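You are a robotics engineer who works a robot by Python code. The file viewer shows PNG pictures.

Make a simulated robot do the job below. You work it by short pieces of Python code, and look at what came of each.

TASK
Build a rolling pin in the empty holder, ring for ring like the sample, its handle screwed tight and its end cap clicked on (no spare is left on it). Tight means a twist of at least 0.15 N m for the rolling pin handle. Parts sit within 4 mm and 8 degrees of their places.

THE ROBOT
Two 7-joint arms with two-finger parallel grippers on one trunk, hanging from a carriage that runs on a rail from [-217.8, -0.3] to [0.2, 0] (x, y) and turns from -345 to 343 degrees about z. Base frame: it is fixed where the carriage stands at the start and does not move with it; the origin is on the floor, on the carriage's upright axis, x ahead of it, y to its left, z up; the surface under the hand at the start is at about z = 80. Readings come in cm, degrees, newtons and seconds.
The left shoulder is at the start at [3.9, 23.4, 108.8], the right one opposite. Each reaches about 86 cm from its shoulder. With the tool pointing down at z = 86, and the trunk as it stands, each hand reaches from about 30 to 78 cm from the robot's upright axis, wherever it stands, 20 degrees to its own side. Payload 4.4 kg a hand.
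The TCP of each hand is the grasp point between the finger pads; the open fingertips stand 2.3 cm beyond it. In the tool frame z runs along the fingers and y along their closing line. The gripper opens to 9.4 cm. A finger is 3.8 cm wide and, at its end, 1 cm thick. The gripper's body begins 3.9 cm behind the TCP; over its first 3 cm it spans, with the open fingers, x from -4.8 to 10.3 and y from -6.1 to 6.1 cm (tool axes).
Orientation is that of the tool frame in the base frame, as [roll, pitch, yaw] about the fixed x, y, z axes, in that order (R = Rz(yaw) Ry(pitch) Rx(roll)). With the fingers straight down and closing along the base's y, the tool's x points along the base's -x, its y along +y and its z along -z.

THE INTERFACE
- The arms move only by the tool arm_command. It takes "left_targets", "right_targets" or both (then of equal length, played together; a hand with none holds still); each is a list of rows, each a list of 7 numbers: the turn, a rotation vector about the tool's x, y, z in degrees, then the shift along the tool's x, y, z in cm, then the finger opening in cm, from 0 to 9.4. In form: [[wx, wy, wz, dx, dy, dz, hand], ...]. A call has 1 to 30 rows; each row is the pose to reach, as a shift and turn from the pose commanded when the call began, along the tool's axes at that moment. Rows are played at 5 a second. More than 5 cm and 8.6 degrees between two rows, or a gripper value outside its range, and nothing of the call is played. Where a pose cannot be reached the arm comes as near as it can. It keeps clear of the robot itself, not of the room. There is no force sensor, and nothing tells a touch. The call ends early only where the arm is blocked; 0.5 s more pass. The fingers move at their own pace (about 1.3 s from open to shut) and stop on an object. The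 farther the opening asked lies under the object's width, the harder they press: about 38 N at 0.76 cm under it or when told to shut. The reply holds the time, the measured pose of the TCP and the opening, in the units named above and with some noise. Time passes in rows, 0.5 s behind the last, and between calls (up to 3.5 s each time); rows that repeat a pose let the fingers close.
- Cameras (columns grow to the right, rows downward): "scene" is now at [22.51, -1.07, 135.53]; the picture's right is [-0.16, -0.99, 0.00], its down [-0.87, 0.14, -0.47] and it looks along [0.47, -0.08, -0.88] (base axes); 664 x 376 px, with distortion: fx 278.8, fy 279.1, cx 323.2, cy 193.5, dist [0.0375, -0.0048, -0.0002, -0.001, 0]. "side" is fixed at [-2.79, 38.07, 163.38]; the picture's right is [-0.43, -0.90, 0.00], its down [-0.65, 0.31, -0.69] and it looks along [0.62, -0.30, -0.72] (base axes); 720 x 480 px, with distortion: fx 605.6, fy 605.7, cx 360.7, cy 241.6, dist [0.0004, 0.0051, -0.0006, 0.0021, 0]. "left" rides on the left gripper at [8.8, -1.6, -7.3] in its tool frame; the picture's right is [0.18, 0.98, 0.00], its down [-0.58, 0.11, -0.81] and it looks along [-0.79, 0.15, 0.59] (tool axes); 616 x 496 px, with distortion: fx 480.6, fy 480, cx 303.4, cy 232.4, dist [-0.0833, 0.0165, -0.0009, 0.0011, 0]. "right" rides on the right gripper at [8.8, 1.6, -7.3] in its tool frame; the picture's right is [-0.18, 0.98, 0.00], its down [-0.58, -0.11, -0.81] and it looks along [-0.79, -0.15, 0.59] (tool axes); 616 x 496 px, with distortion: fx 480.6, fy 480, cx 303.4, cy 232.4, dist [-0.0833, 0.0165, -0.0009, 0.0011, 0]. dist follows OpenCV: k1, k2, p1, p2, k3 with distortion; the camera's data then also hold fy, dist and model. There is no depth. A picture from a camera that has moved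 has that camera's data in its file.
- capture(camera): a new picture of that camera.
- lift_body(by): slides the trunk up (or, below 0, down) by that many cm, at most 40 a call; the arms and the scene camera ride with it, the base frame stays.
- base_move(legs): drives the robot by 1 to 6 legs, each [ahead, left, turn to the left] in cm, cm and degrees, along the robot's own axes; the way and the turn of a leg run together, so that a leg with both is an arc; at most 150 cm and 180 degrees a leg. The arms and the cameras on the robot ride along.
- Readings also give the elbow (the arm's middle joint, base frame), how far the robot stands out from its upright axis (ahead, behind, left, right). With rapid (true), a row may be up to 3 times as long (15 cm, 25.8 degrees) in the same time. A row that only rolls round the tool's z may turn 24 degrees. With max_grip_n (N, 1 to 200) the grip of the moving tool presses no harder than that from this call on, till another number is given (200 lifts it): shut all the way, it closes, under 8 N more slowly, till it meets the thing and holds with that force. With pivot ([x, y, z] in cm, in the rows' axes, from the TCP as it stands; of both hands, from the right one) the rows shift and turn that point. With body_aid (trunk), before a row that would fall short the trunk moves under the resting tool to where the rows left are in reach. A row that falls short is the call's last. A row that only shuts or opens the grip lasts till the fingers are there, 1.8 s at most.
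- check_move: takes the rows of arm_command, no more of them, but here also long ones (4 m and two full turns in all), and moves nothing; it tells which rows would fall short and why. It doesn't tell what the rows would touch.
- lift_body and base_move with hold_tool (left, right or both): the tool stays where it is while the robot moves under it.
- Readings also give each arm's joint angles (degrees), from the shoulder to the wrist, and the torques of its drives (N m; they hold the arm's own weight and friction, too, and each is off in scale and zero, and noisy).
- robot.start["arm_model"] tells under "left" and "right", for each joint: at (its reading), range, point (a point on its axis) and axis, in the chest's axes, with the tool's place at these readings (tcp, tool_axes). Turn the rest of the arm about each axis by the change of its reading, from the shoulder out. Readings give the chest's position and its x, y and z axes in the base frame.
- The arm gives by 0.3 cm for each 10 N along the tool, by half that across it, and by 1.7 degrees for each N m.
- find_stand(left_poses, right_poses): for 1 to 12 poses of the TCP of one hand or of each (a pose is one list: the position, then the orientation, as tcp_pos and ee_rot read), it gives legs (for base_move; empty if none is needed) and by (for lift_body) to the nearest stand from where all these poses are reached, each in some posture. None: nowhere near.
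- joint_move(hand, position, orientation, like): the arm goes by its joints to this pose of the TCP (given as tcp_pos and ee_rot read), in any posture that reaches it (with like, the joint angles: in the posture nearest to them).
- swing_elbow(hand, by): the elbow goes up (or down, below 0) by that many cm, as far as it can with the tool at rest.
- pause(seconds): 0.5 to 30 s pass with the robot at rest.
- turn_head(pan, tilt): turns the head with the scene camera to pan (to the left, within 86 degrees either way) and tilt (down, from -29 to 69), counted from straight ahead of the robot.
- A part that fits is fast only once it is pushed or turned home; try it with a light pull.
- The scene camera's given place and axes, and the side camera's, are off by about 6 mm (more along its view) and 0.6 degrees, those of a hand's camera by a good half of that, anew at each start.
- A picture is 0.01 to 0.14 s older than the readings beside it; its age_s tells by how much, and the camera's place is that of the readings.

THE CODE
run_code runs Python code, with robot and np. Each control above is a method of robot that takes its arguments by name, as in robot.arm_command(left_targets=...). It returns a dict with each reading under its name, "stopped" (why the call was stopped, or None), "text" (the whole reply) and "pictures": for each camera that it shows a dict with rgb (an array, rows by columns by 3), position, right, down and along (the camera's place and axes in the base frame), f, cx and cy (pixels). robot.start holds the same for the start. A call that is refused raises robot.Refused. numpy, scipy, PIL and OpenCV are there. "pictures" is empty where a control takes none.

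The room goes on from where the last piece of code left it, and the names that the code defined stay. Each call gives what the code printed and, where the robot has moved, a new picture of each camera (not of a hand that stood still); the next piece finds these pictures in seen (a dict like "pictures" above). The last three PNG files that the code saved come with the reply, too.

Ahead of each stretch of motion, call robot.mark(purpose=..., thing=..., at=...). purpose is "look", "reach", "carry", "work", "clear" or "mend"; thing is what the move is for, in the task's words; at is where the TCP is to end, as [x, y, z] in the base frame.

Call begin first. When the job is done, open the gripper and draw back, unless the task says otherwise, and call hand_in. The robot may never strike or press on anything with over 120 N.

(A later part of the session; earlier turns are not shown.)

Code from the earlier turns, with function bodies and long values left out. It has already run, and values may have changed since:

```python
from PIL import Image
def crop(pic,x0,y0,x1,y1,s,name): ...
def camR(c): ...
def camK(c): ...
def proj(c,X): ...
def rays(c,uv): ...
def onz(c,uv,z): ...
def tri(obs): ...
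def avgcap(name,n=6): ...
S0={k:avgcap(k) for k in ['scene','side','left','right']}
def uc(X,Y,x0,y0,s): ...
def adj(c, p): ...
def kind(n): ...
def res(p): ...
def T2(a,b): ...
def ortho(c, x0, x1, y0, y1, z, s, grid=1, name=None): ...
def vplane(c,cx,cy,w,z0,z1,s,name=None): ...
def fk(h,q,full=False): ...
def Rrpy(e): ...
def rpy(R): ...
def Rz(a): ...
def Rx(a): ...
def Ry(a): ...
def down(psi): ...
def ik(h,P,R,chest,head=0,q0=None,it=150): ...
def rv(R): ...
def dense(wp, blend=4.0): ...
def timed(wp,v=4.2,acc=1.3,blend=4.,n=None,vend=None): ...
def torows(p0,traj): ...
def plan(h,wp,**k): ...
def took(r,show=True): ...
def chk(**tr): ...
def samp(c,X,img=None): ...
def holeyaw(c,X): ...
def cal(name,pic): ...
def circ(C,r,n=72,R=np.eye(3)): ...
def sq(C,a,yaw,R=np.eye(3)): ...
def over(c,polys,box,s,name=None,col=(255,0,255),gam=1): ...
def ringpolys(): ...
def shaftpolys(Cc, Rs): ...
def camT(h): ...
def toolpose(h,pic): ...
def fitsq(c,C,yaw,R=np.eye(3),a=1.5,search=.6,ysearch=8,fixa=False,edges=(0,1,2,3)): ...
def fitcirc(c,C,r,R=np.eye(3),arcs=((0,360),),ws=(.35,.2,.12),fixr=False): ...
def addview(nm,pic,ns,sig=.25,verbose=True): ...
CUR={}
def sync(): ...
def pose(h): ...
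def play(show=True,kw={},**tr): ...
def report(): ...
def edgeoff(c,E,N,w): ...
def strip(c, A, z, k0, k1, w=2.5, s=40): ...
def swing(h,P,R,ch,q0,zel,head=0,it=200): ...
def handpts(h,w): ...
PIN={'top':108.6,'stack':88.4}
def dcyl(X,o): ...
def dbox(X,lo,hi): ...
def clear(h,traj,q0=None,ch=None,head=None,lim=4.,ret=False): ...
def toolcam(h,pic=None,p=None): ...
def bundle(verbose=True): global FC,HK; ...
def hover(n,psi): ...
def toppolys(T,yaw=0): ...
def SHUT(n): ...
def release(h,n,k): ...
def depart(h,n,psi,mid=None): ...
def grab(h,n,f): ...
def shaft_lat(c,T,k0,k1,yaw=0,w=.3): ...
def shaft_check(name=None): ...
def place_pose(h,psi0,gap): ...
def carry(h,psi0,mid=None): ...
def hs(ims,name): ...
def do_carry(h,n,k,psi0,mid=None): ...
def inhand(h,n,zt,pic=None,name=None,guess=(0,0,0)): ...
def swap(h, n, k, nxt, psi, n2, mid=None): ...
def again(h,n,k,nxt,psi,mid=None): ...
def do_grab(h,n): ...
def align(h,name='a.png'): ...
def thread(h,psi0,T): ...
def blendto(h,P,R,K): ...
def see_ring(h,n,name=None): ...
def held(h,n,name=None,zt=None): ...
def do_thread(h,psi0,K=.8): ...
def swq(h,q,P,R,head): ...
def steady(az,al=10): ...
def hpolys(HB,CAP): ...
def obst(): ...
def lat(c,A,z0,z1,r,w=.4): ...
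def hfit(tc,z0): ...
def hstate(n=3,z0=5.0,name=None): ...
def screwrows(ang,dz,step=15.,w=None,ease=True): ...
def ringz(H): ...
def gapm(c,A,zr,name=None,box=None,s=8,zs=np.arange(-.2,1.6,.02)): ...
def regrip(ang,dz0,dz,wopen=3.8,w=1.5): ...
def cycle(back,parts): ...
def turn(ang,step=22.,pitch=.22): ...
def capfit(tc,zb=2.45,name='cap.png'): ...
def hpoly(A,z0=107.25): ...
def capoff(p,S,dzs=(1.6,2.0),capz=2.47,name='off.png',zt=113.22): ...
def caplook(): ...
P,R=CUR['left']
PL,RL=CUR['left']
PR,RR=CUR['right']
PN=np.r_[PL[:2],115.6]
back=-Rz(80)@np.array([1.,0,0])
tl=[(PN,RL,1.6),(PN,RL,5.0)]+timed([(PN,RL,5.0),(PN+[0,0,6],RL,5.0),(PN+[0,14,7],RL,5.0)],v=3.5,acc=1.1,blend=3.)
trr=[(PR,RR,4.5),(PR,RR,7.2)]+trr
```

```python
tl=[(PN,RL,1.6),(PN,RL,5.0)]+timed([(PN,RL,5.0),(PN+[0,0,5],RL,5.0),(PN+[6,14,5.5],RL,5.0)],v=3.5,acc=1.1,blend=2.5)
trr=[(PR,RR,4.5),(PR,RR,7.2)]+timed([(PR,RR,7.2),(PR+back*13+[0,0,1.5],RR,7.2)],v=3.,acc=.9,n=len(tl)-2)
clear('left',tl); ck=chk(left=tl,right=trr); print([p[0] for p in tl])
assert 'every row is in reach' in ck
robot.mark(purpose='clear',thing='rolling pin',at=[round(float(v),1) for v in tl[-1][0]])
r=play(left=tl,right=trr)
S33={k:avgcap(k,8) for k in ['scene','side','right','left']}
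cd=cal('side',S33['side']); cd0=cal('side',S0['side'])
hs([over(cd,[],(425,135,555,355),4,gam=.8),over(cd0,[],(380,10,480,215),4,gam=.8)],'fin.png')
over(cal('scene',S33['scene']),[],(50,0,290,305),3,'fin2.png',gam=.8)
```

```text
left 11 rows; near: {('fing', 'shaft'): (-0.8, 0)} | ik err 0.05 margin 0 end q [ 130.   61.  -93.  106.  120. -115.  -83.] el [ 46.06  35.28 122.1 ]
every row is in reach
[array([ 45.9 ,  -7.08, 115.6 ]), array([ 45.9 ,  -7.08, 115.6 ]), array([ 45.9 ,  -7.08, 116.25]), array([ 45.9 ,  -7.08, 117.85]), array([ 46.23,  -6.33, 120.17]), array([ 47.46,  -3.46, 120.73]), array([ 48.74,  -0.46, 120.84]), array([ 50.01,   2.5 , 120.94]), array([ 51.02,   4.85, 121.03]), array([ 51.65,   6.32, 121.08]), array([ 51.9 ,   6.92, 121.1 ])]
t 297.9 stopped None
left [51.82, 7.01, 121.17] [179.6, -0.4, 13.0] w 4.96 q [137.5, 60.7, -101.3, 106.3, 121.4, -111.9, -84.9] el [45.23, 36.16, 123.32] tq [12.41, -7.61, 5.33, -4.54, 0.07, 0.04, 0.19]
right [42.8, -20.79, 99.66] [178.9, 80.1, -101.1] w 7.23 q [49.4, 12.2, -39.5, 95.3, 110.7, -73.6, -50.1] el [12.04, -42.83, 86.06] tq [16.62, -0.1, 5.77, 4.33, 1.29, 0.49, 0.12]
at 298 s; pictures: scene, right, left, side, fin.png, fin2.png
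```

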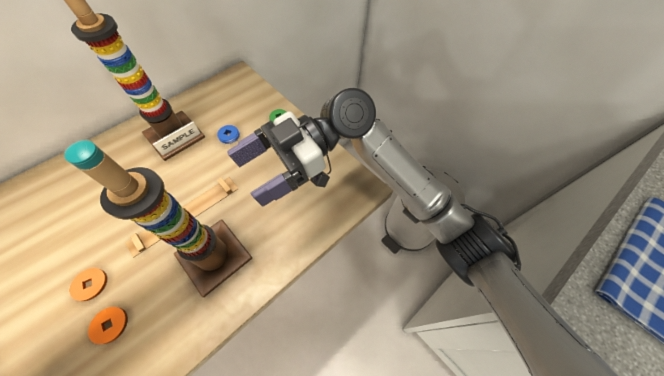

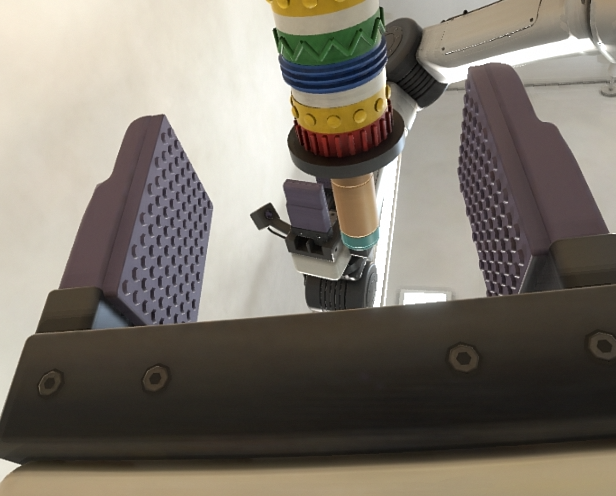

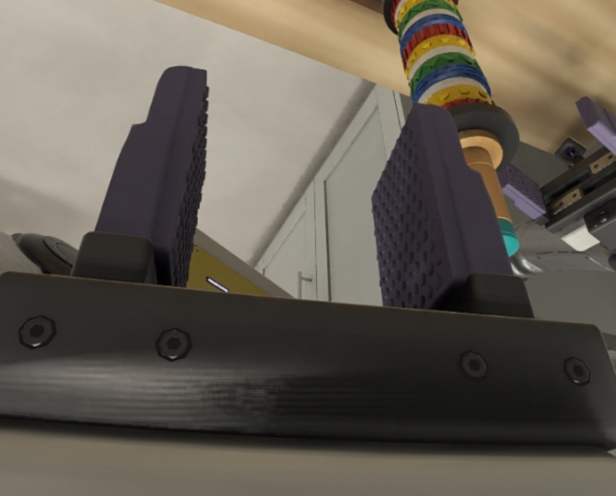

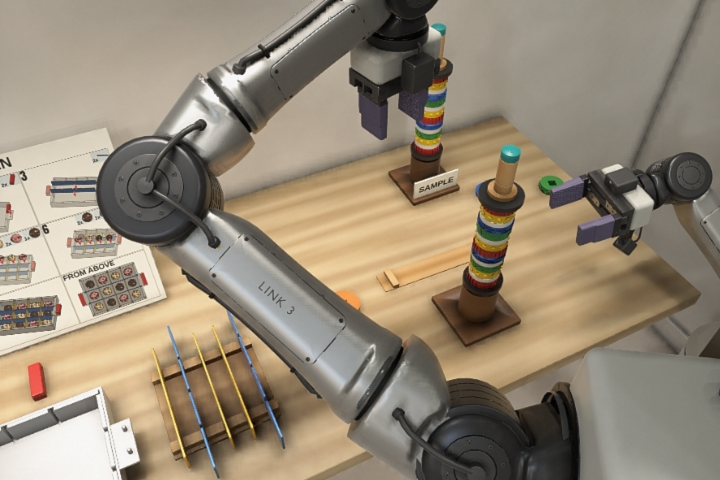

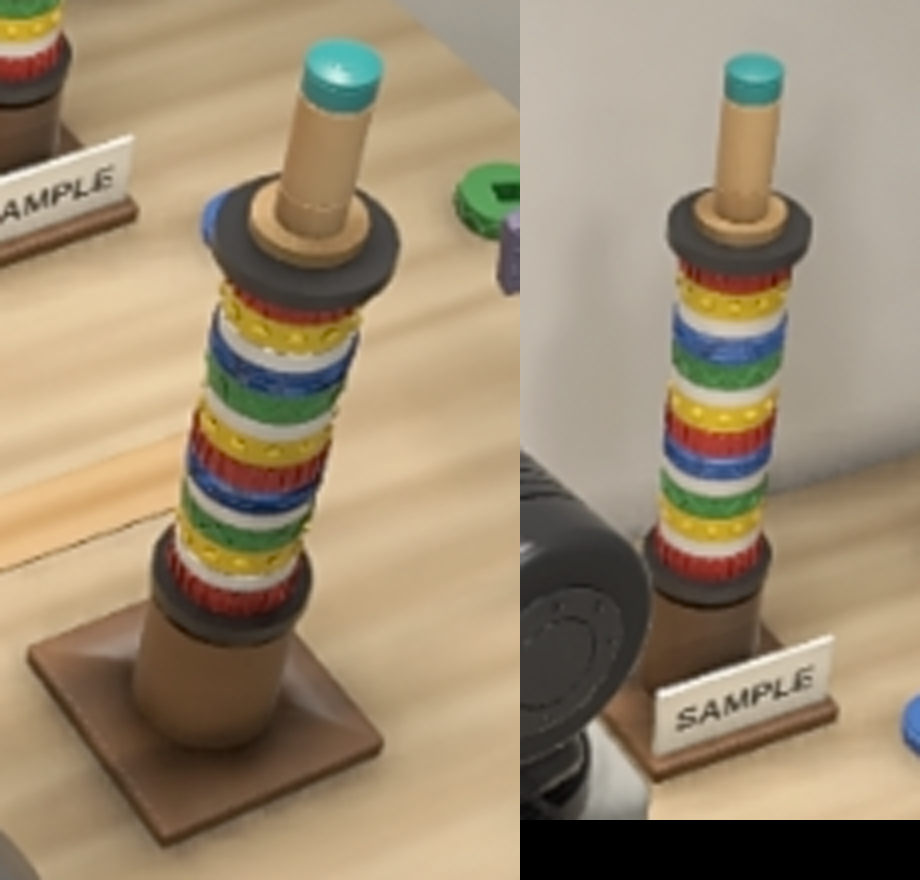

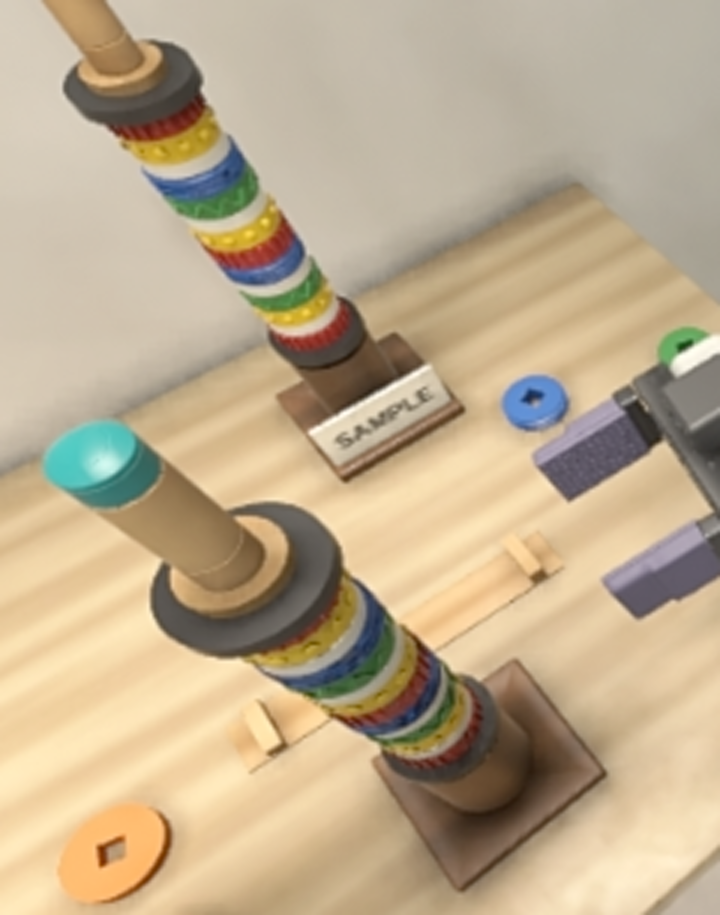

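```python
def teal(c,X,rad=2.4):
    im=c['rgb'].astype(float); u=proj(c,X)[0]; R_=rad*c['f']/np.linalg.norm(c['position']-X)
    yy,xx=np.mgrid[:im.shape[0],:im.shape[1]]; m=(im[...,1]>im[...,0]*1.25)&(im[...,2]>im[...,0]*1.2)&((xx-u[0])**2+(yy-u[1])**2<R_**2)
    return np.array([xx[m].mean(),yy[m].mean()])
X=np.array([45.4,-7,113.9]); cs=cal('scene',S33['scene'])
print('my cap',tri([(cs,teal(cs,X)),(cd,teal(cd,X))]))
a=gapm(cs,(45.3,-7.0),107.2); b=gapm(cd,(45.3,-7.0),107.2)
u=teal(cd0,np.array([78.2,-15.9,113.9])); d=rays(cd0,u)[0]; t=((np.array([78.28,-15.93])-cd0['position'][:2])@d[:2])/(d[:2]@d[:2]); print('sample cap',cd0['position']+t*d)
u=teal(cd,X); d=rays(cd,u)[0]; t=((np.array([45.3,-6.97])-cd['position'][:2])@d[:2])/(d[:2]@d[:2]); print('mine, same way',cd['position']+t*d)
Image.fromarray(np.vstack([S0['side']['rgb'],S33['side']['rgb']])).save('cmp.png')
```

```text
my cap (array([ 45.28,  -7.06, 113.95]), [array([0., 0.]), array([-0., -0.])])
ring [ 45.11  -7.13 107.2 ] 0.025 flange bottom edge at + 0.82
ring [ 45.18  -6.91 107.2 ] 0.044 flange bottom edge at + 0.82
sample cap [ 78.26 -15.95 113.97]
mine, same way [ 45.25  -7.03 113.99]
at 298 s; pictures: cmp.png
```

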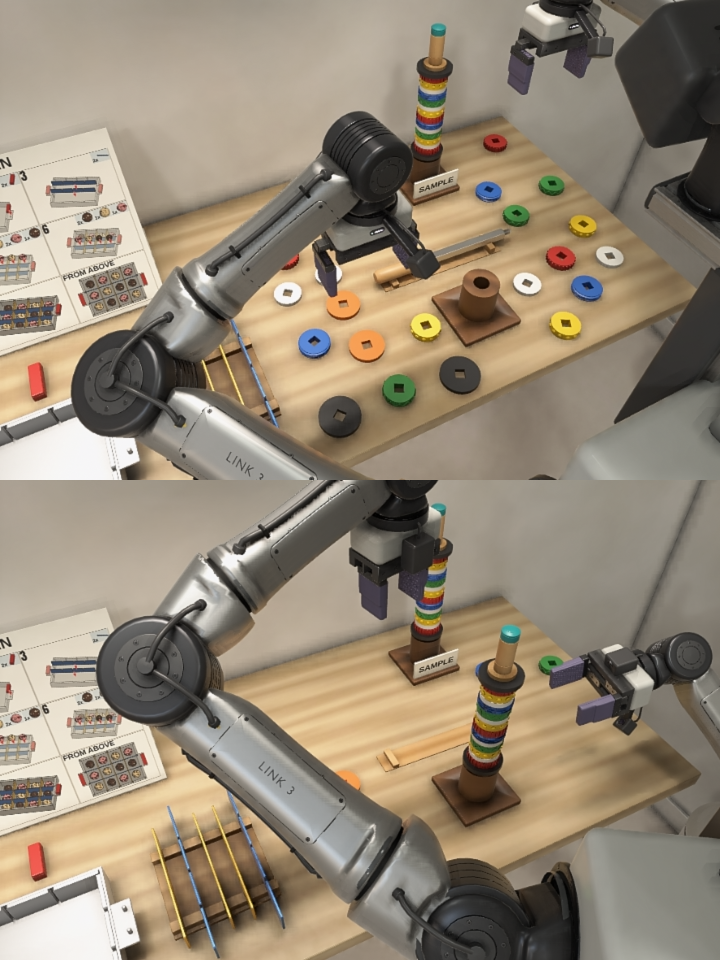

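Request:
hand_in()

```text
Handed in.
```

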